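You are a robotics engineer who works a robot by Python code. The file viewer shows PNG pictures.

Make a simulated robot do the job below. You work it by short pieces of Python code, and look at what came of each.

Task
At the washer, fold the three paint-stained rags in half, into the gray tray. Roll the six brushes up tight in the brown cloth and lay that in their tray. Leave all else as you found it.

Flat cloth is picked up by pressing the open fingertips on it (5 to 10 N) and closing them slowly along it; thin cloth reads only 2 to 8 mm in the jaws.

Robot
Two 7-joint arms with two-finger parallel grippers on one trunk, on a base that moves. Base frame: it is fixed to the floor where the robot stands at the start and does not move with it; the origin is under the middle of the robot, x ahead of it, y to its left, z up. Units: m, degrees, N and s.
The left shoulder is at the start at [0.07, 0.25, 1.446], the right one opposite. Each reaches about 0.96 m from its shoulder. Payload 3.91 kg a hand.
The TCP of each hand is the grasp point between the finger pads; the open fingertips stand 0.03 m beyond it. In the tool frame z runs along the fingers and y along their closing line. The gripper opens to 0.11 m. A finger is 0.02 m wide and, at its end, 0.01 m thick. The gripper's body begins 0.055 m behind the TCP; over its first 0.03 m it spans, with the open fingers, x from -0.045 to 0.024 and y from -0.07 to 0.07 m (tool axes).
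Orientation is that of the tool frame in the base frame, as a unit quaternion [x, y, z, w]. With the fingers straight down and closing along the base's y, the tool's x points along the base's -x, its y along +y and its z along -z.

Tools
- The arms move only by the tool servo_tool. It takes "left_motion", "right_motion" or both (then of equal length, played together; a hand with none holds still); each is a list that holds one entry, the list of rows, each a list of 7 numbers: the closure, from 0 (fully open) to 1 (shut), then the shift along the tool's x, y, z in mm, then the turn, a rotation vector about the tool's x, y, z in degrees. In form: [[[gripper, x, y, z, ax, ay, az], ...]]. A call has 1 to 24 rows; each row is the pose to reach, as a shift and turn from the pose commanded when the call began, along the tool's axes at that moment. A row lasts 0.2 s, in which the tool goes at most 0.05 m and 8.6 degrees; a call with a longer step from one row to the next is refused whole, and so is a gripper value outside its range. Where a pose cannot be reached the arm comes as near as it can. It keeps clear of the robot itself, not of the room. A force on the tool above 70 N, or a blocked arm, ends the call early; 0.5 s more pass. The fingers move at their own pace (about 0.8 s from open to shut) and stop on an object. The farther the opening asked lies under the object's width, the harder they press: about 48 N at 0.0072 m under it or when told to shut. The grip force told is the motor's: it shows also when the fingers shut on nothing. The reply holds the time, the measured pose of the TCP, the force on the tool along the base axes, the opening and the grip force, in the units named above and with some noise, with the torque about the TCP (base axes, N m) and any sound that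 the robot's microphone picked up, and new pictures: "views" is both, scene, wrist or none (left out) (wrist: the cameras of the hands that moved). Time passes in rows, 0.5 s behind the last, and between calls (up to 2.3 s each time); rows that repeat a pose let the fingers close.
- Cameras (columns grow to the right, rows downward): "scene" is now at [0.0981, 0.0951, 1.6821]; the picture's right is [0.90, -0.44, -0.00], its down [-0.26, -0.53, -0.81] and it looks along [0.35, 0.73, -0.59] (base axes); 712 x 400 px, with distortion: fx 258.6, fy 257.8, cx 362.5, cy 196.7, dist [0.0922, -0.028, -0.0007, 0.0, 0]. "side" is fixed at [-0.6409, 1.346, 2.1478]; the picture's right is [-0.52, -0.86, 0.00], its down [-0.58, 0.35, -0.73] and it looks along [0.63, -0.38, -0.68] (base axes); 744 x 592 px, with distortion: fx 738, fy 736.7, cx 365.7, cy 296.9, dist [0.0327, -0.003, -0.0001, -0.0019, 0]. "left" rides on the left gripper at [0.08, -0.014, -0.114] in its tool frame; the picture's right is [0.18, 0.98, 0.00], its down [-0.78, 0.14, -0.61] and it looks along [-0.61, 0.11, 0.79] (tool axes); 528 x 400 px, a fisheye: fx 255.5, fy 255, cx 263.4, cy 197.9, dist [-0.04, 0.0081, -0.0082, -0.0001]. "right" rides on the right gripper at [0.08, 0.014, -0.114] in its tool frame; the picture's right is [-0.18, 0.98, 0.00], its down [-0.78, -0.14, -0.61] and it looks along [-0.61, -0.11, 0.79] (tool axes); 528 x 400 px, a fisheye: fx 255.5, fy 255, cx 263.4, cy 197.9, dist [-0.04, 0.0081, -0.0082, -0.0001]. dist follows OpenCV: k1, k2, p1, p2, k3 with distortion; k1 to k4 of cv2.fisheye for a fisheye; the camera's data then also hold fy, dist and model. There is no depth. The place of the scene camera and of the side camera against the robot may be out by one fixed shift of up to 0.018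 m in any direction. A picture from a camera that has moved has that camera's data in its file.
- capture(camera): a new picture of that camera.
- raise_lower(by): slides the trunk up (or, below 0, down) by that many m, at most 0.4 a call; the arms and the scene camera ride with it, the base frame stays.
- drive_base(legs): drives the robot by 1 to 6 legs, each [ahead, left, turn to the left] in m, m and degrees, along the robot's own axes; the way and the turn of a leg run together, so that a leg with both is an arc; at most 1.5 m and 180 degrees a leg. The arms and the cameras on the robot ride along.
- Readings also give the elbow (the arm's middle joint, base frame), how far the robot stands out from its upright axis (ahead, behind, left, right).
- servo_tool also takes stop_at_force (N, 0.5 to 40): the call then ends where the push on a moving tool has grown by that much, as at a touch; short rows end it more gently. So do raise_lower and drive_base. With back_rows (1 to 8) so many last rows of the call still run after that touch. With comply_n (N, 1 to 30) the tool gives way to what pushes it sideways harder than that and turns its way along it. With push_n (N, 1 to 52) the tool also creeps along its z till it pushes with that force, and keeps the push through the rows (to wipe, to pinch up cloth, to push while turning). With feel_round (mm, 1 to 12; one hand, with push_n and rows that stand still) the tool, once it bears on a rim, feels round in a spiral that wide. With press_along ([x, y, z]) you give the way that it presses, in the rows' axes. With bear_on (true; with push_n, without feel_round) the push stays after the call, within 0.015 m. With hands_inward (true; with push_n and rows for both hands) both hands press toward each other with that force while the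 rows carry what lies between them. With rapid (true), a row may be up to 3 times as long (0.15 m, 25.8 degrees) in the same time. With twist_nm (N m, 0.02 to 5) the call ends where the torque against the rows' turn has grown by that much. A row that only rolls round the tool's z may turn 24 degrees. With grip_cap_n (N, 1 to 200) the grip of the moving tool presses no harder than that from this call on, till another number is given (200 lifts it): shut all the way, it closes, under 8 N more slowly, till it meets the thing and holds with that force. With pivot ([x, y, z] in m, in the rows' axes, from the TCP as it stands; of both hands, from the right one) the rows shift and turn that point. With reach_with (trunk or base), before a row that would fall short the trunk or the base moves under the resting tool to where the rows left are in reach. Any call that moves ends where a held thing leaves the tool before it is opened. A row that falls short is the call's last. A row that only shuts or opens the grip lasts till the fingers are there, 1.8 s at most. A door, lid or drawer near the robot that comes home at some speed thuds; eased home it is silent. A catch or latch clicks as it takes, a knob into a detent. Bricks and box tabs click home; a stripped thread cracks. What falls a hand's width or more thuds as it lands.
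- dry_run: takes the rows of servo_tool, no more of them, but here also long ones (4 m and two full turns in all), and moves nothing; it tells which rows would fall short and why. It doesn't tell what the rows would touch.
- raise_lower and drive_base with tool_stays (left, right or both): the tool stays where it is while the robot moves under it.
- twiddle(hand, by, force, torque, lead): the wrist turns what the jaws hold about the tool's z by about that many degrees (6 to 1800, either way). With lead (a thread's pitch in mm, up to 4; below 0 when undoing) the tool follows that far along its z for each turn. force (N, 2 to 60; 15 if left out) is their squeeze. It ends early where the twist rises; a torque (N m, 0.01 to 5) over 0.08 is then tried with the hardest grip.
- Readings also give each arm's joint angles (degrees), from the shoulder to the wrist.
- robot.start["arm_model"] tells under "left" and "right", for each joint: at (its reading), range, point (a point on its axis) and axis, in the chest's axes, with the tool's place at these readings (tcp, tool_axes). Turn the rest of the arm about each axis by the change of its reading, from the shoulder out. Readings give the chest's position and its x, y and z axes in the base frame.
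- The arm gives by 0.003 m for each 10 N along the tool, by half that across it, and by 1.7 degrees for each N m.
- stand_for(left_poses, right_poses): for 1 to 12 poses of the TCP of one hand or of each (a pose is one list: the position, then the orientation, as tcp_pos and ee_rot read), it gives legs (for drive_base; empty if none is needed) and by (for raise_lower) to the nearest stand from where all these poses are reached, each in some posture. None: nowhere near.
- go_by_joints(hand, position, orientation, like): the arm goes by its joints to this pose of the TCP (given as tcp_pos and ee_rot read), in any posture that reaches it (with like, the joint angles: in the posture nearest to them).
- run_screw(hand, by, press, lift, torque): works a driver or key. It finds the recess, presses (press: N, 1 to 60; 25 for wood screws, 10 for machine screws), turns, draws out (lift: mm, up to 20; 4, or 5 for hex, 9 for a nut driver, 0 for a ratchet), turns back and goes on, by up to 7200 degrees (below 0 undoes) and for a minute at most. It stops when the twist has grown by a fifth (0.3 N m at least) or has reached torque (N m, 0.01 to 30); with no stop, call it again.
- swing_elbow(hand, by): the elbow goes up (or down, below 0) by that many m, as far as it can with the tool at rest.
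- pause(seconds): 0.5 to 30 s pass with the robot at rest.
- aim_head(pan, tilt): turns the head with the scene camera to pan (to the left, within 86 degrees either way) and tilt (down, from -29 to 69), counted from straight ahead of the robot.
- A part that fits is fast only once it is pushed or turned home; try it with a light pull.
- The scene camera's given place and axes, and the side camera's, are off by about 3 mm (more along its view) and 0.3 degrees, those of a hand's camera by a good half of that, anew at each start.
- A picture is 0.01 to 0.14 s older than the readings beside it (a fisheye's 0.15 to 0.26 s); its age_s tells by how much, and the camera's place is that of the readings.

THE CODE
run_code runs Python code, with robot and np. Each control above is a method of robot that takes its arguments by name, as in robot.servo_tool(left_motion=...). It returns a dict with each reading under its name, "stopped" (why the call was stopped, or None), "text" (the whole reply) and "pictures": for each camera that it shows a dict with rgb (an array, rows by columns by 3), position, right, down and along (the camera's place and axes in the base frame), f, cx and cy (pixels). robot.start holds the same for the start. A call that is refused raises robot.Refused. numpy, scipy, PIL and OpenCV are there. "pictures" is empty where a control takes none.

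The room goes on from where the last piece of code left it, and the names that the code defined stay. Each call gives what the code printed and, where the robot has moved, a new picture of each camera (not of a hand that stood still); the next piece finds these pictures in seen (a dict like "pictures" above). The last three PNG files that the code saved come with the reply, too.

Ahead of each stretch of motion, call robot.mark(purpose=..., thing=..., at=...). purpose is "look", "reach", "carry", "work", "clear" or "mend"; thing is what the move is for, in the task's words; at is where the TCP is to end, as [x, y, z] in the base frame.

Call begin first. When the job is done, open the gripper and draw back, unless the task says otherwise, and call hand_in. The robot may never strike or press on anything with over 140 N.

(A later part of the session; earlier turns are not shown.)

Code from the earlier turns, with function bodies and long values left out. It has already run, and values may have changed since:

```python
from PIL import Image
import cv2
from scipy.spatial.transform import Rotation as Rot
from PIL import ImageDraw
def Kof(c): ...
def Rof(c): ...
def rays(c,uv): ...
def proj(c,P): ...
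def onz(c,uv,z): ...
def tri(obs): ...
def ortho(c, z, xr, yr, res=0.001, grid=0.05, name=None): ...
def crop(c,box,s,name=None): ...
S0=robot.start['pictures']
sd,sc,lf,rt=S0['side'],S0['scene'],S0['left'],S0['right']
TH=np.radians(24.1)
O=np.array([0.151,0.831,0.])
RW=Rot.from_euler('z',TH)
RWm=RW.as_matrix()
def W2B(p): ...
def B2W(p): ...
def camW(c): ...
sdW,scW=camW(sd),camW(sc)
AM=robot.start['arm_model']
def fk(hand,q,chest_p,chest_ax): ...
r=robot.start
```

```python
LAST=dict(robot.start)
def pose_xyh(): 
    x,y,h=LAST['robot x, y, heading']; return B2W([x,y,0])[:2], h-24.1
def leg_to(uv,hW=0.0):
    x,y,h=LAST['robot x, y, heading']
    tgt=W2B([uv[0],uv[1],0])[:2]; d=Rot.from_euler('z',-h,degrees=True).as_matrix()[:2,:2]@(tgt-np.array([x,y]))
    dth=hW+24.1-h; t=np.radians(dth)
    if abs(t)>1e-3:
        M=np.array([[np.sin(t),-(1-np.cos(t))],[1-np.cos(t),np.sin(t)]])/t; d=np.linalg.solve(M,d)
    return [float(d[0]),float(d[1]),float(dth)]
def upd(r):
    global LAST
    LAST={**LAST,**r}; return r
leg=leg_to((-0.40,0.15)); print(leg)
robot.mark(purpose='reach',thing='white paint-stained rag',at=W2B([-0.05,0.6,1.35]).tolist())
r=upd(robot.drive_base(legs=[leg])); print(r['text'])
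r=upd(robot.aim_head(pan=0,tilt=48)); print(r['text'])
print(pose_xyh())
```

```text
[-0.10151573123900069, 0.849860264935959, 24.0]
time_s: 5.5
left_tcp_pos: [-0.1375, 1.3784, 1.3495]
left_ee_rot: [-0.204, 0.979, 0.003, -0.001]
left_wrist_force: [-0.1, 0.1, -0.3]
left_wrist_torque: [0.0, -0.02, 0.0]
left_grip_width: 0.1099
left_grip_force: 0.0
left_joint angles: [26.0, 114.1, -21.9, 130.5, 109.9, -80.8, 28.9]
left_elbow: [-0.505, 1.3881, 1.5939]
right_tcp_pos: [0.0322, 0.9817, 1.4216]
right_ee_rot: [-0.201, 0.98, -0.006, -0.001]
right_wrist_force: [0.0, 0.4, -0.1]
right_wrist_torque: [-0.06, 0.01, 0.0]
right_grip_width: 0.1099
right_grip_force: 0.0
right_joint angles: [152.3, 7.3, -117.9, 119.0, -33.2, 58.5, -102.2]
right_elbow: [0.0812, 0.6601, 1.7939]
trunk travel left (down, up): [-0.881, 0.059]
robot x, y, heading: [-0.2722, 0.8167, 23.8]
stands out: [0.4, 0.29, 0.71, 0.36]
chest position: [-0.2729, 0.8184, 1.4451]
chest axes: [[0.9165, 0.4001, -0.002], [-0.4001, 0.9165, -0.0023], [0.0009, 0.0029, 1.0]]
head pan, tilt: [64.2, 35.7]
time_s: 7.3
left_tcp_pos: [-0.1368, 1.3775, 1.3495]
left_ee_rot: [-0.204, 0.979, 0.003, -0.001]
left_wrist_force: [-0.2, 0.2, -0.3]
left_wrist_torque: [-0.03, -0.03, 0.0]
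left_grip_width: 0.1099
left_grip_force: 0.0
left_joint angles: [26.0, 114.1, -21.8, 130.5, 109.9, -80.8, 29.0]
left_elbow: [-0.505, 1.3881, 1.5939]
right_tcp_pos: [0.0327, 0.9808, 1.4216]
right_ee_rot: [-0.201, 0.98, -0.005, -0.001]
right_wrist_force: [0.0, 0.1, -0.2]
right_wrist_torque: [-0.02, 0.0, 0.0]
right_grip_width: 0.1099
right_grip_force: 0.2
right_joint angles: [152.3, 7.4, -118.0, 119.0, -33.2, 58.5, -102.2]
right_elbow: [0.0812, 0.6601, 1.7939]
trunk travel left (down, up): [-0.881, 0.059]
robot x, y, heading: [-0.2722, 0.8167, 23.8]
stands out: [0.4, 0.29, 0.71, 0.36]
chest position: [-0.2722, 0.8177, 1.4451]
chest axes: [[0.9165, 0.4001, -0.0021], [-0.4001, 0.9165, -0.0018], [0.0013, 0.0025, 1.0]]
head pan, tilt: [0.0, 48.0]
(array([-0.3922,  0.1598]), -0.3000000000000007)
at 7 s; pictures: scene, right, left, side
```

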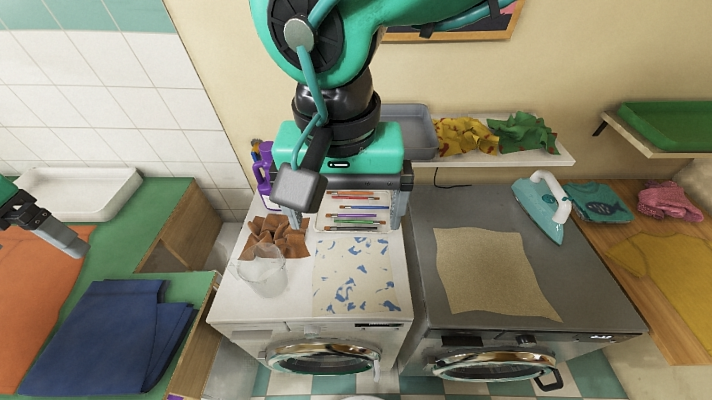

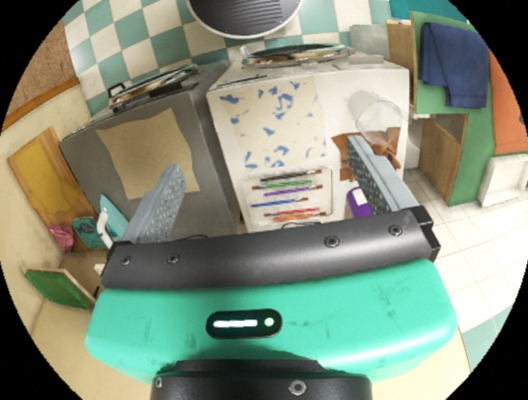

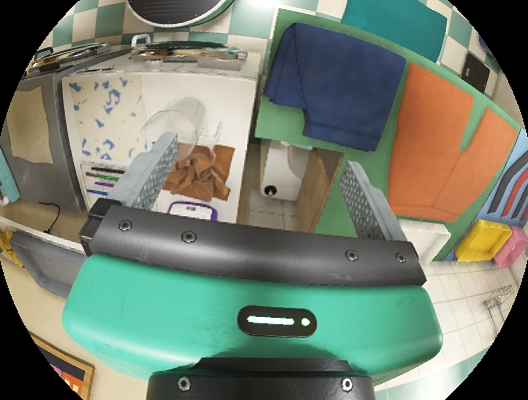

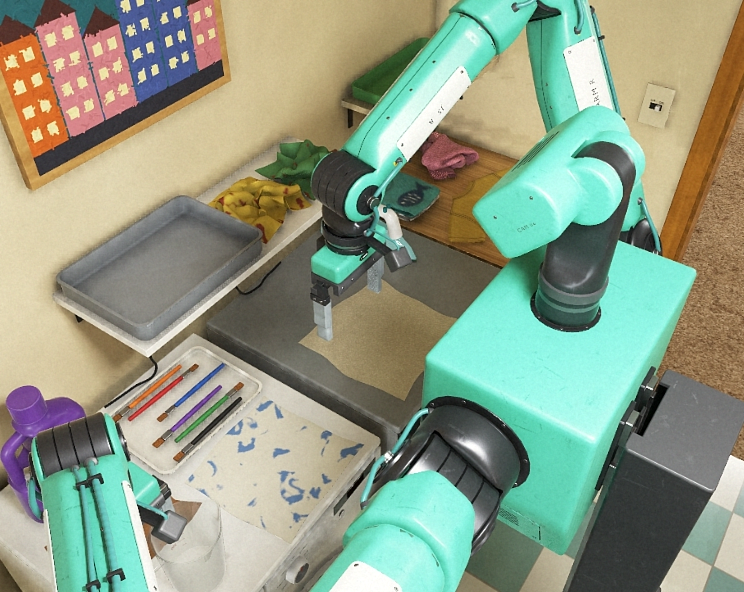

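```python
V={k:camW(v) for k,v in seen.items()}
S1=dict(V)
ims=[ortho(V[k],0.855,(-0.05,0.6),(-0.1,0.65),res=0.001,grid=0.05) for k in ('scene','side','right','left')]
def tile(ims,n,name):
    w=max(i.width for i in ims);h=max(i.height for i in ims);R=(len(ims)+n-1)//n
    T=Image.new('RGB',(w*n,h*R))
    for k,i in enumerate(ims): T.paste(i,((k%n)*w,(k//n)*h))
    T.save(name)
tile(ims,2,'a.png')
crop(V['scene'],(200,170,440,340),6,'b.png')
crop(V['scene'],(390,90,590,180),7,'c.png')
for k in V: print(k,V[k]['position'])
```

```text
scene [-0.2505  0.1598  1.6615]
right [-0.1252  0.2015  1.5342]
left [-0.121   0.6018  1.4632]
side [-0.5126  0.7935  2.1478]
at 7 s; pictures: a.png, b.png, c.png
```

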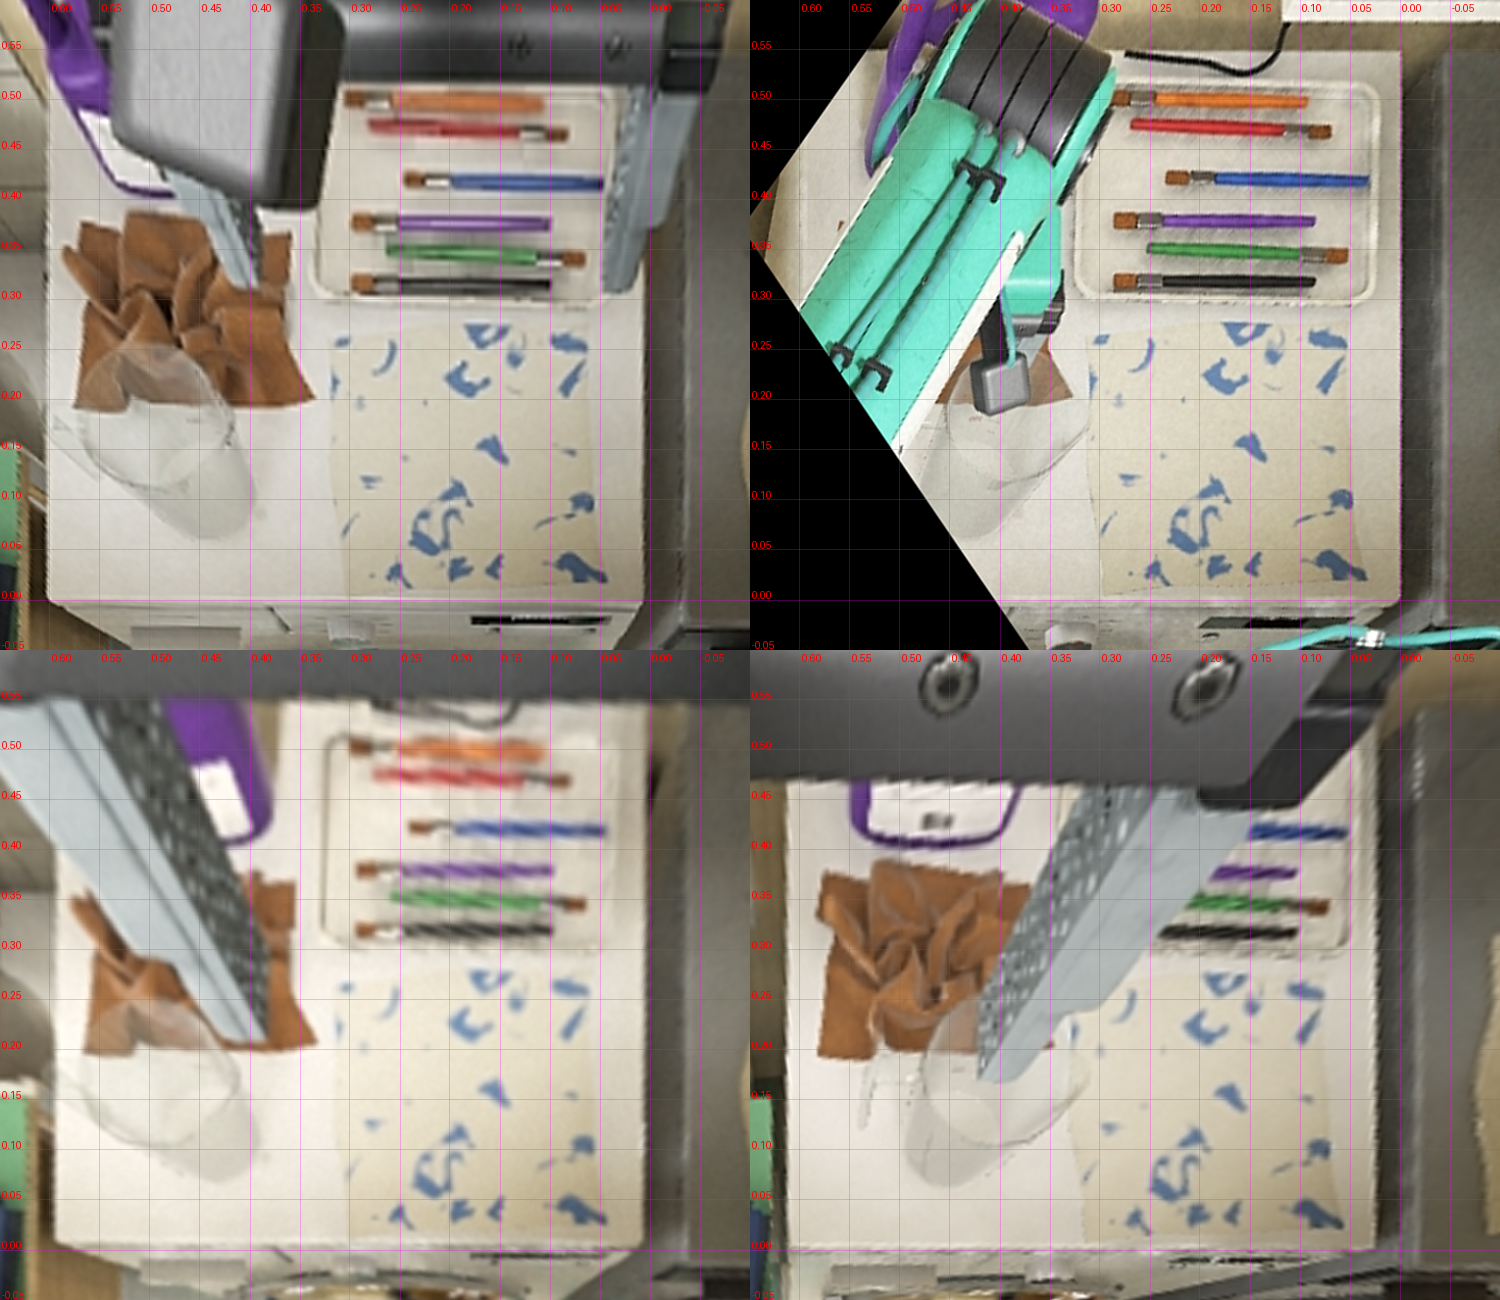

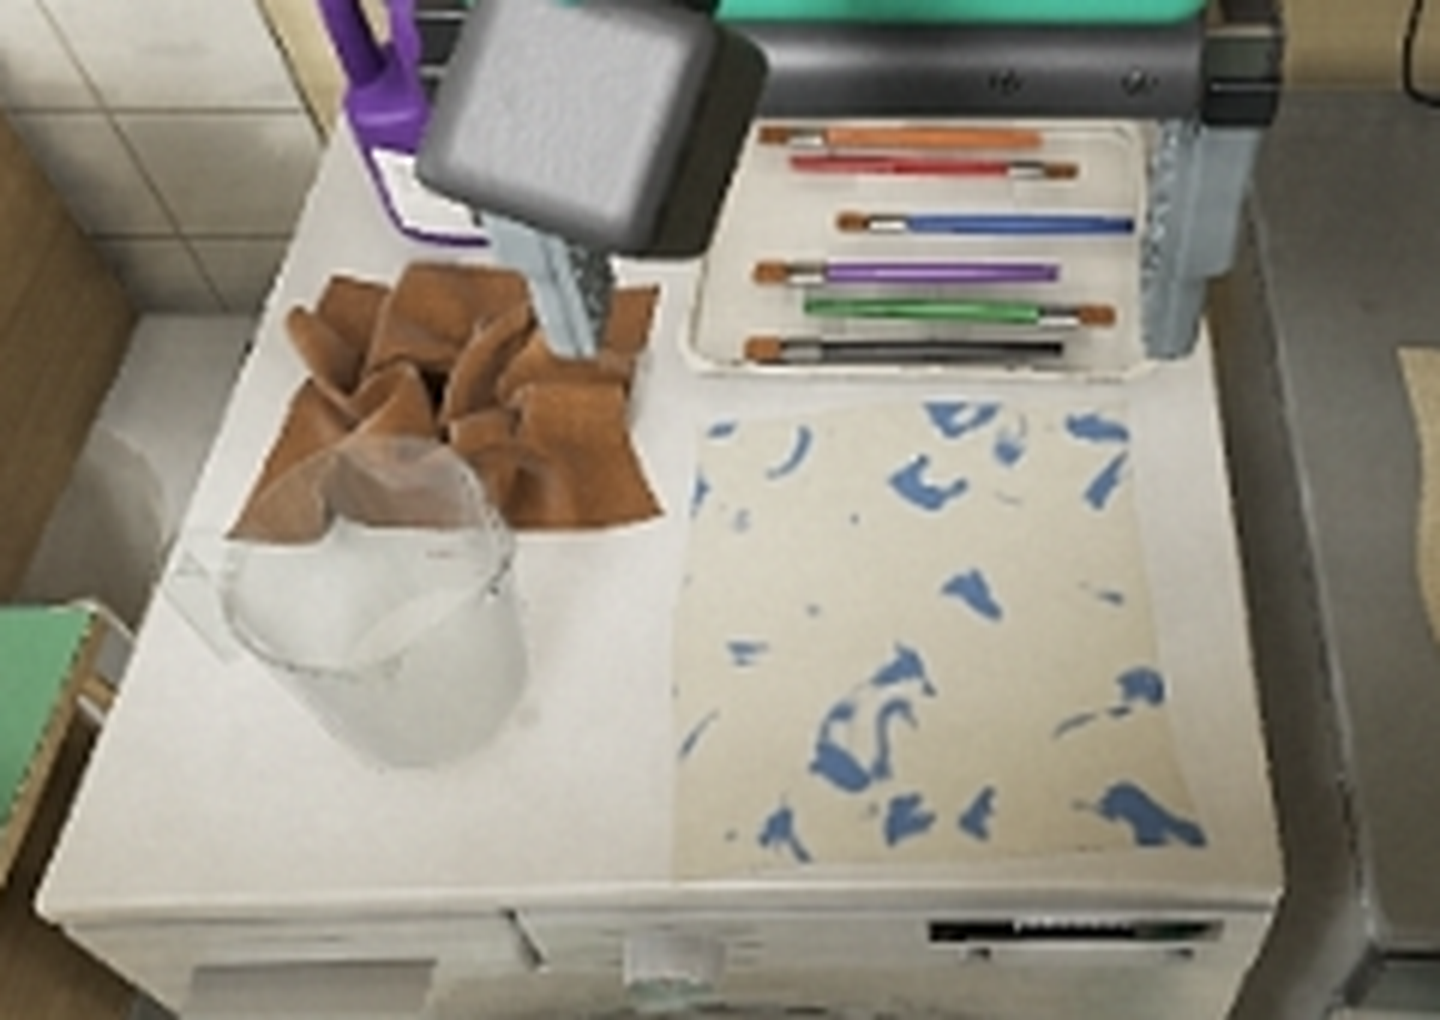

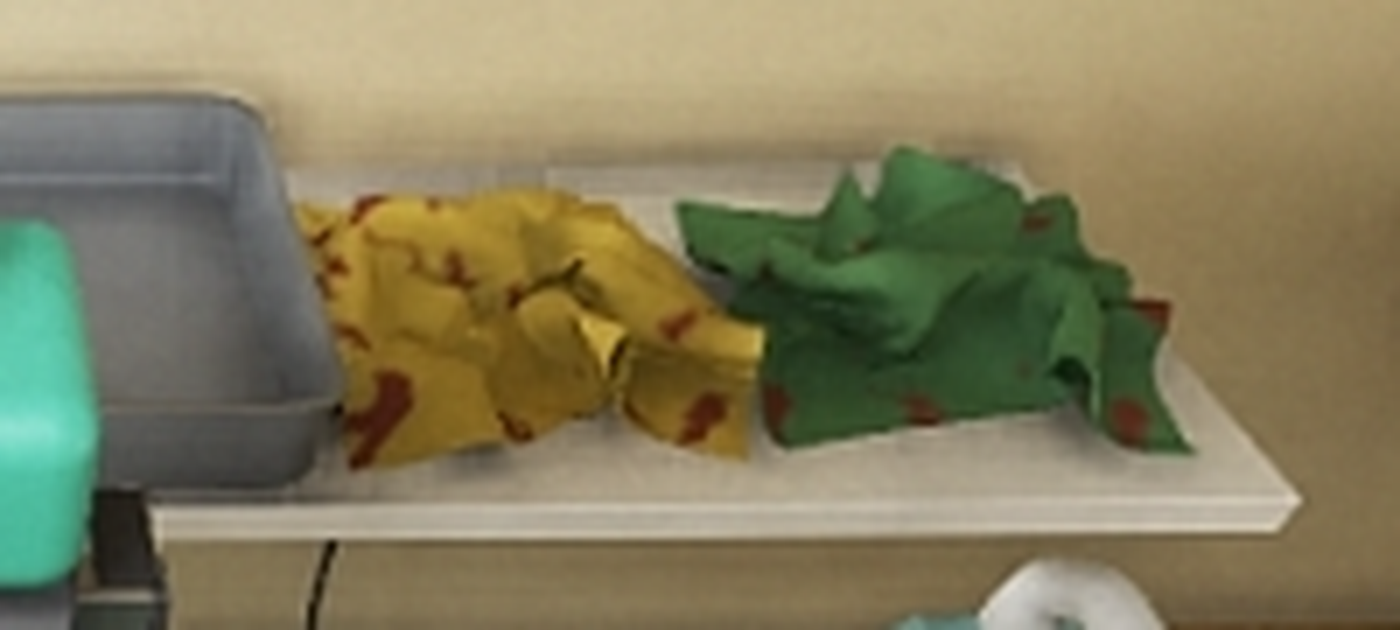

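```python
from scipy.optimize import least_squares
from scipy.spatial.transform import Slerp
R0=Rot.from_matrix(np.diag([-1.,1,-1]))
def ori(yaw=0,fwd=0,side=0):
    # W-frame tool orientation; fwd>0: fingers point away from robot; side>0: fingers point to the left
    return Rot.from_euler('y',-fwd,degrees=True)*Rot.from_euler('x',side,degrees=True)*Rot.from_euler('z',yaw,degrees=True)*R0
def cur(h): return B2W(LAST[h+'_tcp_pos']), RW.inv()*Rot.from_quat(LAST[h+'_ee_rot'])
def toB(p,R): return W2B(p).tolist(), (RW*R).as_quat().tolist()
def fkW(h,q=None,dz=0,dxy=(0,0)):
    q=LAST[h+'_joint angles'] if q is None else q
    P,T=fk(h,q,np.array(LAST['chest position']),LAST['chest axes'])
    return B2W(P)+[dxy[0],dxy[1],dz], RW.inv()*Rot.from_matrix(T)
def ik(h,p,R,q0,elz=None,dz=0,dxy=(0,0)):
    rg=np.array(AM[h]['range'])
    def f(q):
        P,T=fkW(h,q,dz,dxy)
        e=[*(P[7]-p)*1000,*np.degrees((T.inv()*R).as_rotvec())*3,*(q-q0)*0.01]
        if elz is not None: e.append((P[3][2]-elz)*50)
        return e
    q0=np.array(q0,float)
    s=least_squares(f,np.clip(q0,rg[:,0]+1,rg[:,1]-1),bounds=(rg[:,0],rg[:,1]))
    P,T=fkW(h,s.x,dz,dxy)
    return s.x.round(0),round(float(np.linalg.norm(P[7]-p)),4),P[3].round(3)
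print(ori(90).as_matrix().round(2), ori(0,30).as_matrix().round(2), ori(0,0,30).as_matrix().round(2))
ql=LAST['left_joint angles']
for p,R in [((0.14,0.295,0.885),ori(90)),((0.42,0.21,1.22),ori(90,15)),((0.50,0.21,1.36),ori(90,20)),((0.15,0.22,0.9),ori(-90,0))]:
    print('L',p,ik('left',np.array(p),R,ql,elz=p[2]+0.35 if p[2]<1 else p[2]+0.15))
for q0 in ([26,114,22,130,-110,-81,-29],[26,114,-22,130,110,-81,29],[60,60,-40,100,110,-70,-100],[60,60,40,100,-110,-70,-100],[60,60,-40,100,-70,70,-60]):
    print('R',ik('right',np.array((0.147,0.08,0.885)),ori(-90),q0,elz=1.235))
```

```text
[[-0. -1.  0.]
 [-1.  0.  0.]
 [-0.  0. -1.]] [[-0.87  0.    0.5 ]
 [ 0.    1.    0.  ]
 [-0.5   0.   -0.87]] [[-1.    0.    0.  ]
 [ 0.    0.87  0.5 ]
 [ 0.    0.5  -0.87]]
L (0.14, 0.295, 0.885) (array([ 54.,  29., -94.,  83.,  59., -66., 152.]), 0.0, array([-0.032,  0.583,  1.233]))
L (0.42, 0.21, 1.22) (array([-66., 147.,  51.,  93.,  94., -30., 148.]), 0.1389, array([-0.001,  0.609,  1.574]))
L (0.5, 0.21, 1.36) (array([ 96., -11., -65.,   6.,  61., -76., 108.]), 0.0081, array([0.062, 0.307, 1.492]))
L (0.15, 0.22, 0.9) (array([  60.,   20., -100.,   79.,   64.,  -66.,  -22.]), 0.0, array([0.007, 0.523, 1.249]))
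R (array([ -66.,  147.,   24.,  117., -102.,   14.,   -9.]), 0.2432, array([-0.011, -0.306,  1.567]))
R (array([ 57.,  20., -98.,  77.,  61., -66., 155.]), 0.0, array([-0.01 , -0.216,  1.233]))
R (array([  84.,    4., -147.,   84.,   74.,  -32., -172.]), 0.0079, array([ 0.068, -0.115,  1.387]))
R (array([  73.,  -23.,  147.,   46., -126.,  -57.,   75.]), 0.0592, array([0.026, 0.051, 1.321]))
R (array([  57.,   20.,  -98.,   77., -118.,   66.,  -25.]), 0.0, array([-0.01 , -0.215,  1.234]))
at 7 s; pictures: none, as the robot has not moved
```

```python
from scipy.interpolate import PchipInterpolator
GR={'left':0.0,'right':0.0}
def gw(w): return float(np.clip(1-w/0.11,0,1))
def plan(wp,speed=1.0,n=None,ease=True,start=None):
    hs=list(wp); m=len(wp[hs[0]]); D={}
    for h in hs:
        p,R=cur(h) if not start or h not in start else start[h]
        P=[np.array(p)];Rs=[R];G=[GR[h]]
        for w in wp[h]:
            P.append(P[-1] if w[0] is None else np.array(w[0],float)); Rs.append(Rs[-1] if len(w)<2 or w[1] is None else w[1]); G.append(G[-1] if len(w)<3 or w[2] is None else w[2])
        D[h]=(np.array(P),Rs,np.array(G))
    c=[max(max(np.linalg.norm(D[h][0][i+1]-D[h][0][i])/0.044,np.degrees((D[h][1][i].inv()*D[h][1][i+1]).magnitude())/7.8,0.15) for h in hs) for i in range(m)]
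    s=np.r_[0,np.cumsum(c)]
    N=n or max(2,int(np.ceil(s[-1]/speed+(1.5 if ease else 0))))
    while True:
        w=np.ones(N)
        if ease and N>=4: w[0]=0.5;w[-1]=0.35;w[-2]=0.75
        t=np.cumsum(w)/w.sum()*s[-1]; t[-1]=s[-1]; out={};ok=True
        for h in hs:
            P,Rs,G=D[h]
            pp=PchipInterpolator(s,P)(t) if m>1 else P[0]+np.outer(t/s[-1],P[1]-P[0])
            rr=Slerp(s,Rot.concatenate(Rs))(t); gg=np.interp(t,s,G)
            st=np.linalg.norm(np.diff(np.vstack([P[0],pp]),axis=0),axis=1).max()
            al=Rot.concatenate([Rs[0],rr]); an=np.degrees((al[:-1].inv()*al[1:]).magnitude()).max()
            if st>0.0485 or an>8.3: ok=False
            out[h]=(pp,rr,gg,P[0],Rs[0])
        if ok: return out
        N+=1
def rows_of(pp,rr,gg,p0,R0_):
    return [[float(np.clip(g,0,1)),*(R0_.inv().apply(p-p0)*1000).tolist(),*np.degrees((R0_.inv()*r).as_rotvec()).tolist()] for p,r,g in zip(pp,rr,gg)]
def show(r=None):
    r=r or LAST
    for h in ('left','right'):
        p,R=cur(h); M=R.as_matrix()
        print(h[0].upper(),p.round(4),'z',M[:,2].round(2),'y',M[:,1].round(2),'F',(np.array(LAST[h+'_wrist_force'])@RWm).round(1),'w',LAST[h+'_grip_width'],'gf',LAST[h+'_grip_force'],'q',np.round(LAST[h+'_joint angles']).astype(int),'el',B2W(LAST[h+'_elbow']).round(2))
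    ex=[l for l in r.get('text','').split('\n') if not l.startswith(('left_','right_','time_s','trunk travel','robot x','stands out','chest ','head pan'))]
    print('t',LAST['time_s'],'chest z',LAST['chest position'][2],'stopped',r.get('stopped'),ex)
def move(L=None,R=None,speed=1.0,n=None,ease=True,dry=False,hold=0,start=None,quiet=False,**kw):
    wp={h:w for h,w in (('left',L),('right',R)) if w}
    out=plan(wp,speed,n,ease,start); N=len(out[list(wp)[0]][0])
    if hold:
        for h in out:
            pp,rr,gg,p0,Rr=out[h]; out[h]=(np.vstack([pp]+[pp[-1]]*hold),Rot.concatenate([rr]+[rr[-1]]*hold),np.r_[gg,[gg[-1]]*hold],p0,Rr)
        N+=hold
    if dry:
        idx=np.unique(np.linspace(0,N-1,min(N,24)).round().astype(int))
        r=robot.dry_run(**{h+'_motion':[rows_of(o[0][idx],o[1][idx],o[2][idx],o[3],o[4])] for h,o in out.items()}); print(N,'rows:',r['text']); return r
    k=int(np.ceil(N/24)); cuts=np.linspace(0,N,k+1).round().astype(int)
    for a,b in zip(cuts[:-1],cuts[1:]):
        args={}
        for h,(pp,rr,gg,p0,Rr) in out.items():
            if a>0: p0,Rr=pp[a-1],rr[a-1]
            args[h+'_motion']=[rows_of(pp[a:b],rr[a:b],gg[a:b],p0,Rr)]
        r=upd(robot.servo_tool(**args,**kw))
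        for h in out: GR[h]=float(out[h][2][b-1])
        if r['stopped']: break
    if not quiet or r['stopped']: show(r)
    return r
def mark(purpose,thing,p): robot.mark(purpose=purpose,thing=thing,at=W2B(p).tolist())
def cap(*names): 
    o={}
    for n in names:
        r=robot.capture(camera=n); o[n]=camW(r['pictures'][n])
    return o
pR=np.array([0.13,0.06,1.0]); q1,e,el=ik('right',pR,ori(90),[57,20,-98,77,61,-66,-25],elz=1.30); print(q1,e,el)
q0=np.array(LAST['right_joint angles'])
for t in np.linspace(0,1,9):
    P,T=fkW('right',q0+(q1-q0)*t); print(P[7].round(3),T.as_matrix()[:,2].round(2),P[3].round(2))
move(L=[((0.06,0.36,1.13),ori(60),gw(0.07)),((0.138,0.296,0.93),ori(90),gw(0.05))],dry=True)
```

```text
[ 67.  29. -98.  96.  67. -74. -18.] 0.0 [ 0.001 -0.27   1.3  ]
[-0.049  0.182  1.423] [-0.   -0.01 -1.  ] [-0.13 -0.13  1.79]
[-0.052  0.258  1.422] [-0.21  0.41 -0.89] [-0.07 -0.15  1.75]
[-0.019  0.315  1.441] [-0.24  0.74 -0.63] [-0.03 -0.17  1.7 ]
[0.052 0.339 1.448] [-0.06  0.92 -0.38] [ 0.01 -0.18  1.64]
[0.141 0.327 1.418] [ 0.24  0.93 -0.28] [ 0.04 -0.2   1.57]
[0.216 0.28  1.34 ] [ 0.5   0.78 -0.38] [ 0.05 -0.22  1.5 ]
[0.246 0.21  1.225] [ 0.57  0.53 -0.63] [ 0.05 -0.24  1.43]
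[0.216 0.131 1.102] [ 0.39  0.24 -0.89] [ 0.03 -0.26  1.36]
[0.133 0.056 1.002] [ 0. -0. -1.] [ 0.   -0.27  1.3 ]
15 rows: left hand would fall short: row 10, 11, 12, 13, 14, 15 (row 10: joint 1, 2 at its end (1 is at the shoulder); short by 0.035 m and 5.0 degrees; another posture of the arm reaches the last pose; with reach_with the robot looks for a place from which the rows are in reach)
at 7 s; pictures: scene, side
```

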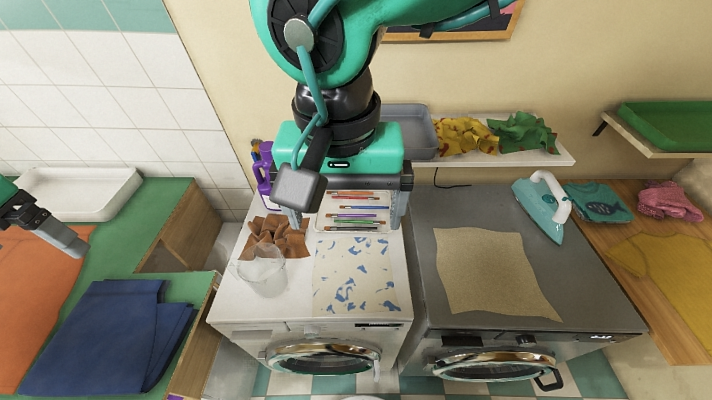

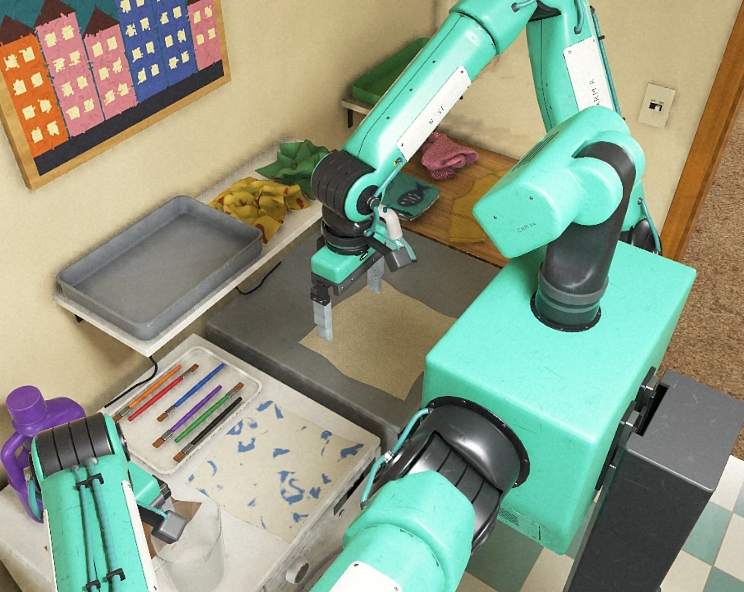

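```python
pR=np.array([0.06,0.04,1.06]); qR,e,el=ik('right',pR,ori(90),[57,20,-98,77,61,-66,-25],elz=1.30); print(qR,e,el)
pL=np.array([0.09,0.30,1.08]); qL,e,el=ik('left',pL,ori(90),[54,29,-94,83,59,-66,152],elz=1.33); print(qL,e,el)
okk=True
for h,q1 in (('right',qR),('left',qL)):
    q0=np.array(LAST[h+'_joint angles'])
    for t in np.linspace(0,1,9):
        P,T=fkW(h,q0+(q1-q0)*t); print(h,P[7].round(3),T.as_matrix()[:,2].round(2),P[3].round(2))
        if P[7][0]>0.24: okk=False
if okk:
    mark('reach','white paint-stained rag',(0.147,0.078,0.885))
    p,q=toB(pR,ori(90)); r=upd(robot.go_by_joints(hand='right',position=p,orientation=q,like=qR.tolist())); show(r)
```

```text
[ 64.  36. -91. 114.  64. -84. -11.] 0.0 [-0.029 -0.316  1.3  ]
[ 69.  40. -92. 113.  69. -82. 165.] 0.0 [-0.024  0.648  1.33 ]
right [-0.049  0.182  1.423] [-0.   -0.01 -1.  ] [-0.13 -0.13  1.79]
right [-0.066  0.254  1.418] [-0.23  0.41 -0.88] [-0.07 -0.15  1.75]
right [-0.047  0.307  1.439] [-0.27  0.75 -0.61] [-0.02 -0.18  1.69]
right [0.011 0.328 1.451] [-0.09  0.93 -0.35] [ 0.01 -0.2   1.63]
right [0.088 0.314 1.426] [ 0.21  0.95 -0.25] [ 0.03 -0.23  1.56]
right [0.153 0.268 1.355] [ 0.47  0.8  -0.36] [ 0.04 -0.25  1.49]
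right [0.175 0.2   1.25 ] [ 0.54  0.56 -0.63] [ 0.03 -0.27  1.42]
right [0.141 0.121 1.142] [ 0.37  0.27 -0.89] [ 0.01 -0.29  1.35]
right [0.06  0.043 1.06 ] [ 0. -0. -1.] [-0.03 -0.31  1.3 ]
left [-0.042  0.614  1.352] [ 0.    0.01 -1.  ] [-0.37  0.78  1.59]
left [-0.025  0.612  1.306] [ 0.01 -0.08 -1.  ] [-0.35  0.8   1.53]
left [-0.004  0.594  1.259] [-0.01 -0.15 -0.99] [-0.32  0.81  1.48]
left [0.018 0.561 1.214] [-0.03 -0.2  -0.98] [-0.28  0.81  1.42]
left [0.04  0.515 1.175] [-0.06 -0.21 -0.98] [-0.23  0.79  1.38]
left [0.058 0.462 1.143] [-0.08 -0.2  -0.98] [-0.18  0.77  1.35]
left [0.072 0.405 1.117] [-0.08 -0.16 -0.98] [-0.13  0.74  1.33]
left [0.082 0.349 1.098] [-0.06 -0.09 -0.99] [-0.07  0.7   1.32]
left [0.089 0.297 1.084] [ 0. -0. -1.] [-0.02  0.65  1.33]
L [-0.0394  0.6163  1.3494] z [-0.    0.01 -1.  ] y [0.01 1.   0.01] F [ 0.2 -0.1 -0.1] w 0.1099 gf 0.0 q [ 26 114 -22 130 110 -81  29] el [-0.37  0.78  1.59]
R [0.061  0.0399 1.0598] z [ 0. -0. -1.] y [-1.  0. -0.] F [ 0.1  0.1 -0.1] w 0.1099 gf 0.0 q [ 63  37 -90 115  63 -85 -11] el [-0.03 -0.32  1.29]
t 12.1 chest z 1.4447 stopped None []
at 12 s; pictures: scene, right, side
```

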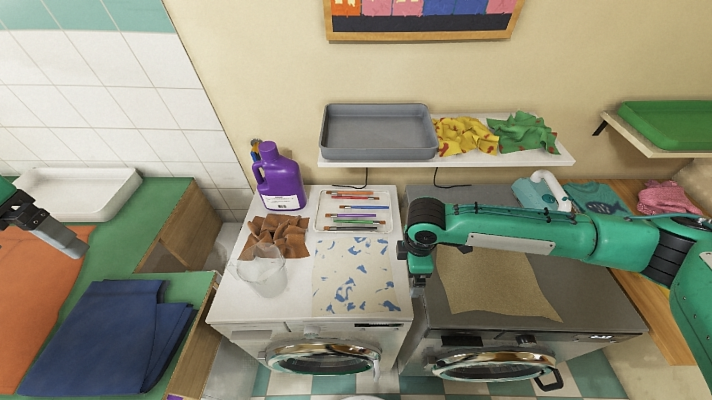

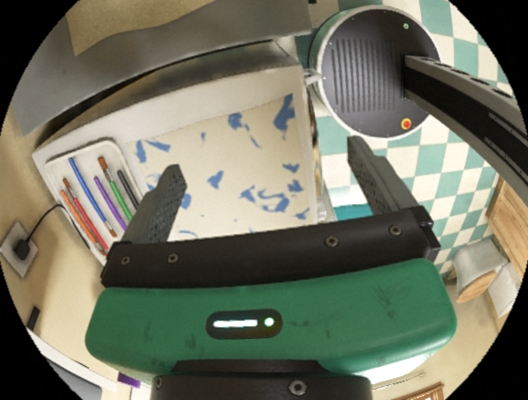

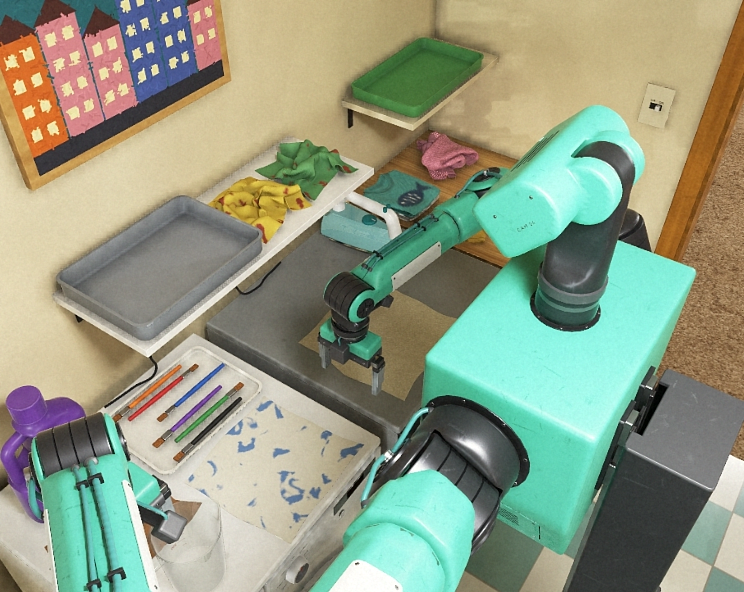

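```python
V={k:camW(v) for k,v in seen.items()}; S2=dict(V)
crop(V['scene'],(230,90,450,240),6,'a.png')
tile([ortho(V['scene'],1.18,(0.28,0.62),(-0.48,0.33),res=0.0006),ortho(V['scene'],1.23,(0.28,0.62),(-0.48,0.33),res=0.0006)],1,'b.png')
ortho(V['right'],0.853,(-0.05,0.55),(-0.05,0.4),res=0.0006,name='c.png')
pL=np.array([0.11,0.295,1.06]); qL,e,el=ik('left',pL,ori(80),[54,29,-94,83,59,-66,152],elz=1.31); print(qL,e,el)
mark('reach','white paint-stained rag',(0.138,0.297,0.885))
p,q=toB(pL,ori(80)); r=upd(robot.go_by_joints(hand='left',position=p,orientation=q,like=qL.tolist())); show(r)
```

```text
[ 66.  38. -90. 108.  67. -82. 152.] 0.0 [-0.022  0.636  1.31 ]
L [0.1103 0.2951 1.0602] z [-0.01 -0.   -1.  ] y [-0.98  0.18  0.  ] F [ 0.2  0.1 -0.1] w 0.1099 gf 0.1 q [ 64  38 -87 108  66 -84 151] el [-0.03  0.64  1.3 ]
R [0.0604 0.0393 1.06  ] z [ 0.  0. -1.] y [-1.  0. -0.] F [0.1 0.2 0. ] w 0.1099 gf 0.1 q [ 63  37 -90 115  63 -85 -11] el [-0.03 -0.32  1.29]
t 16.3 chest z 1.4448 stopped None []
at 16 s; pictures: scene, left, side, a.png, b.png, c.png
```

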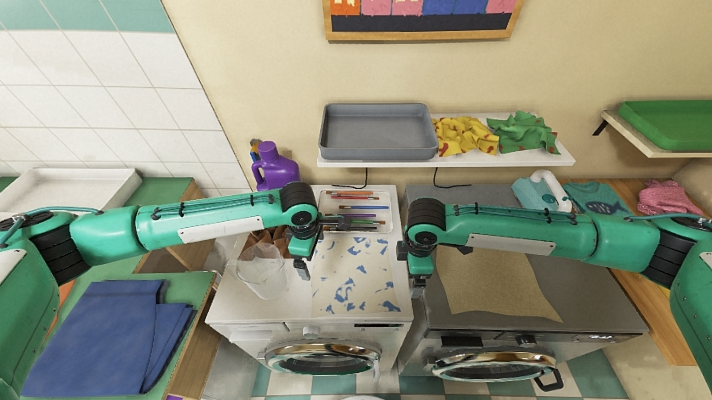

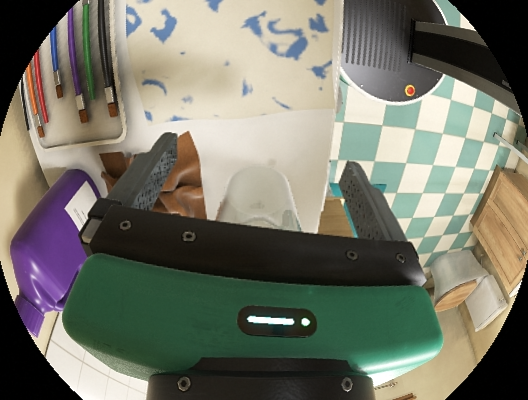

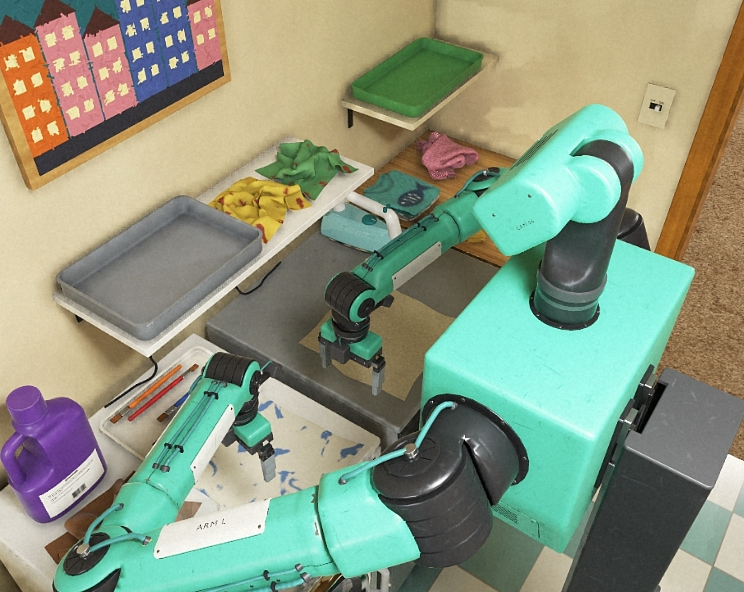

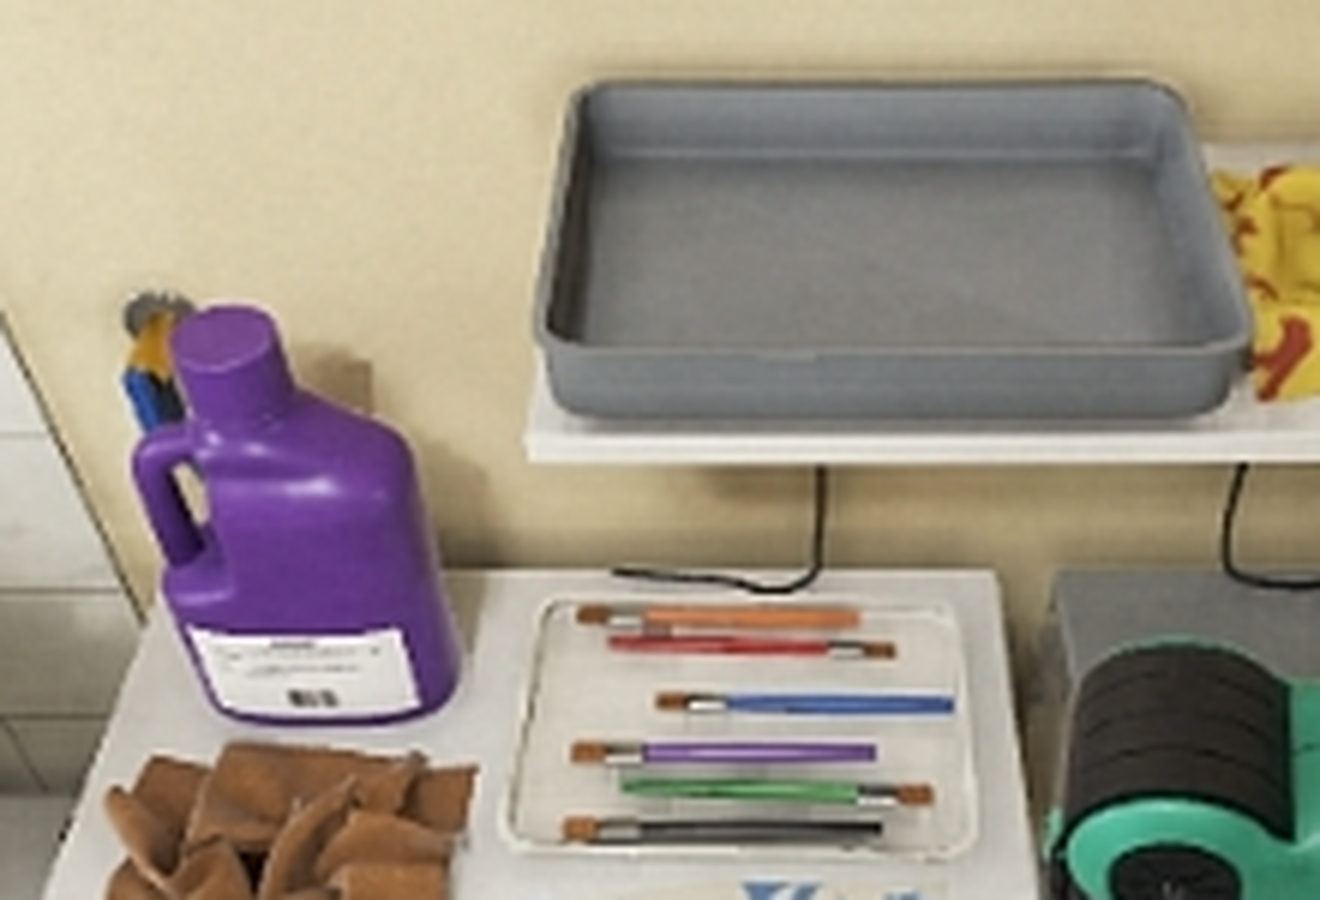

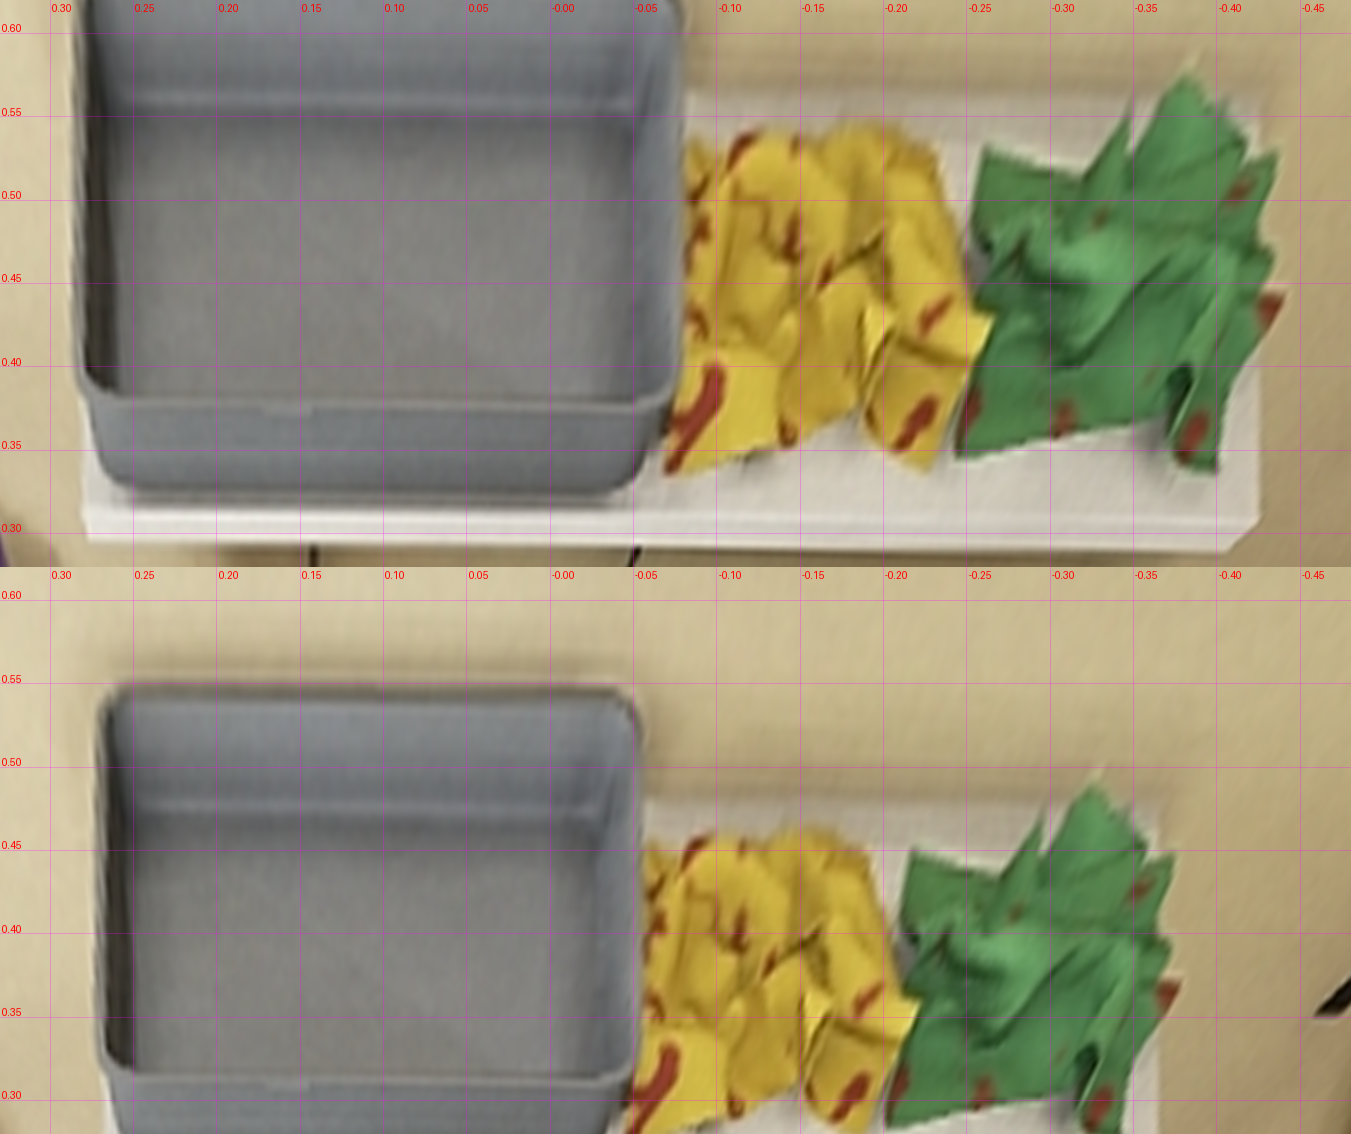

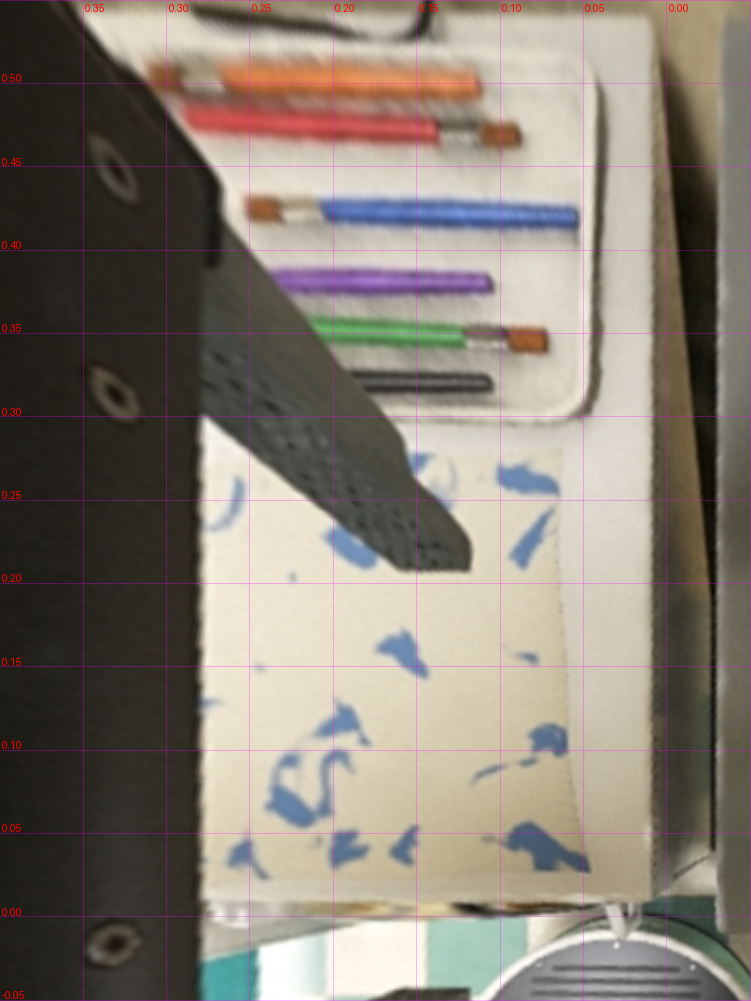

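```python
V={k:camW(v) for k,v in seen.items()}
tile([ortho(V['left'],0.853,(-0.05,0.55),(0.1,0.55),res=0.0006),ortho(V['scene'],0.853,(-0.05,0.55),(0.1,0.55),res=0.0006)],2,'a.png')
crop(V['left'],(180,130,340,240),6,'b.png')
print(tri([(S0 and sdW,(218.5,504)),(S2['scene'],(285,253))]))
```

```text
(array([0.1043, 0.3679, 1.0155]), [0.0142, 0.0142])
at 16 s; pictures: a.png, b.png
```

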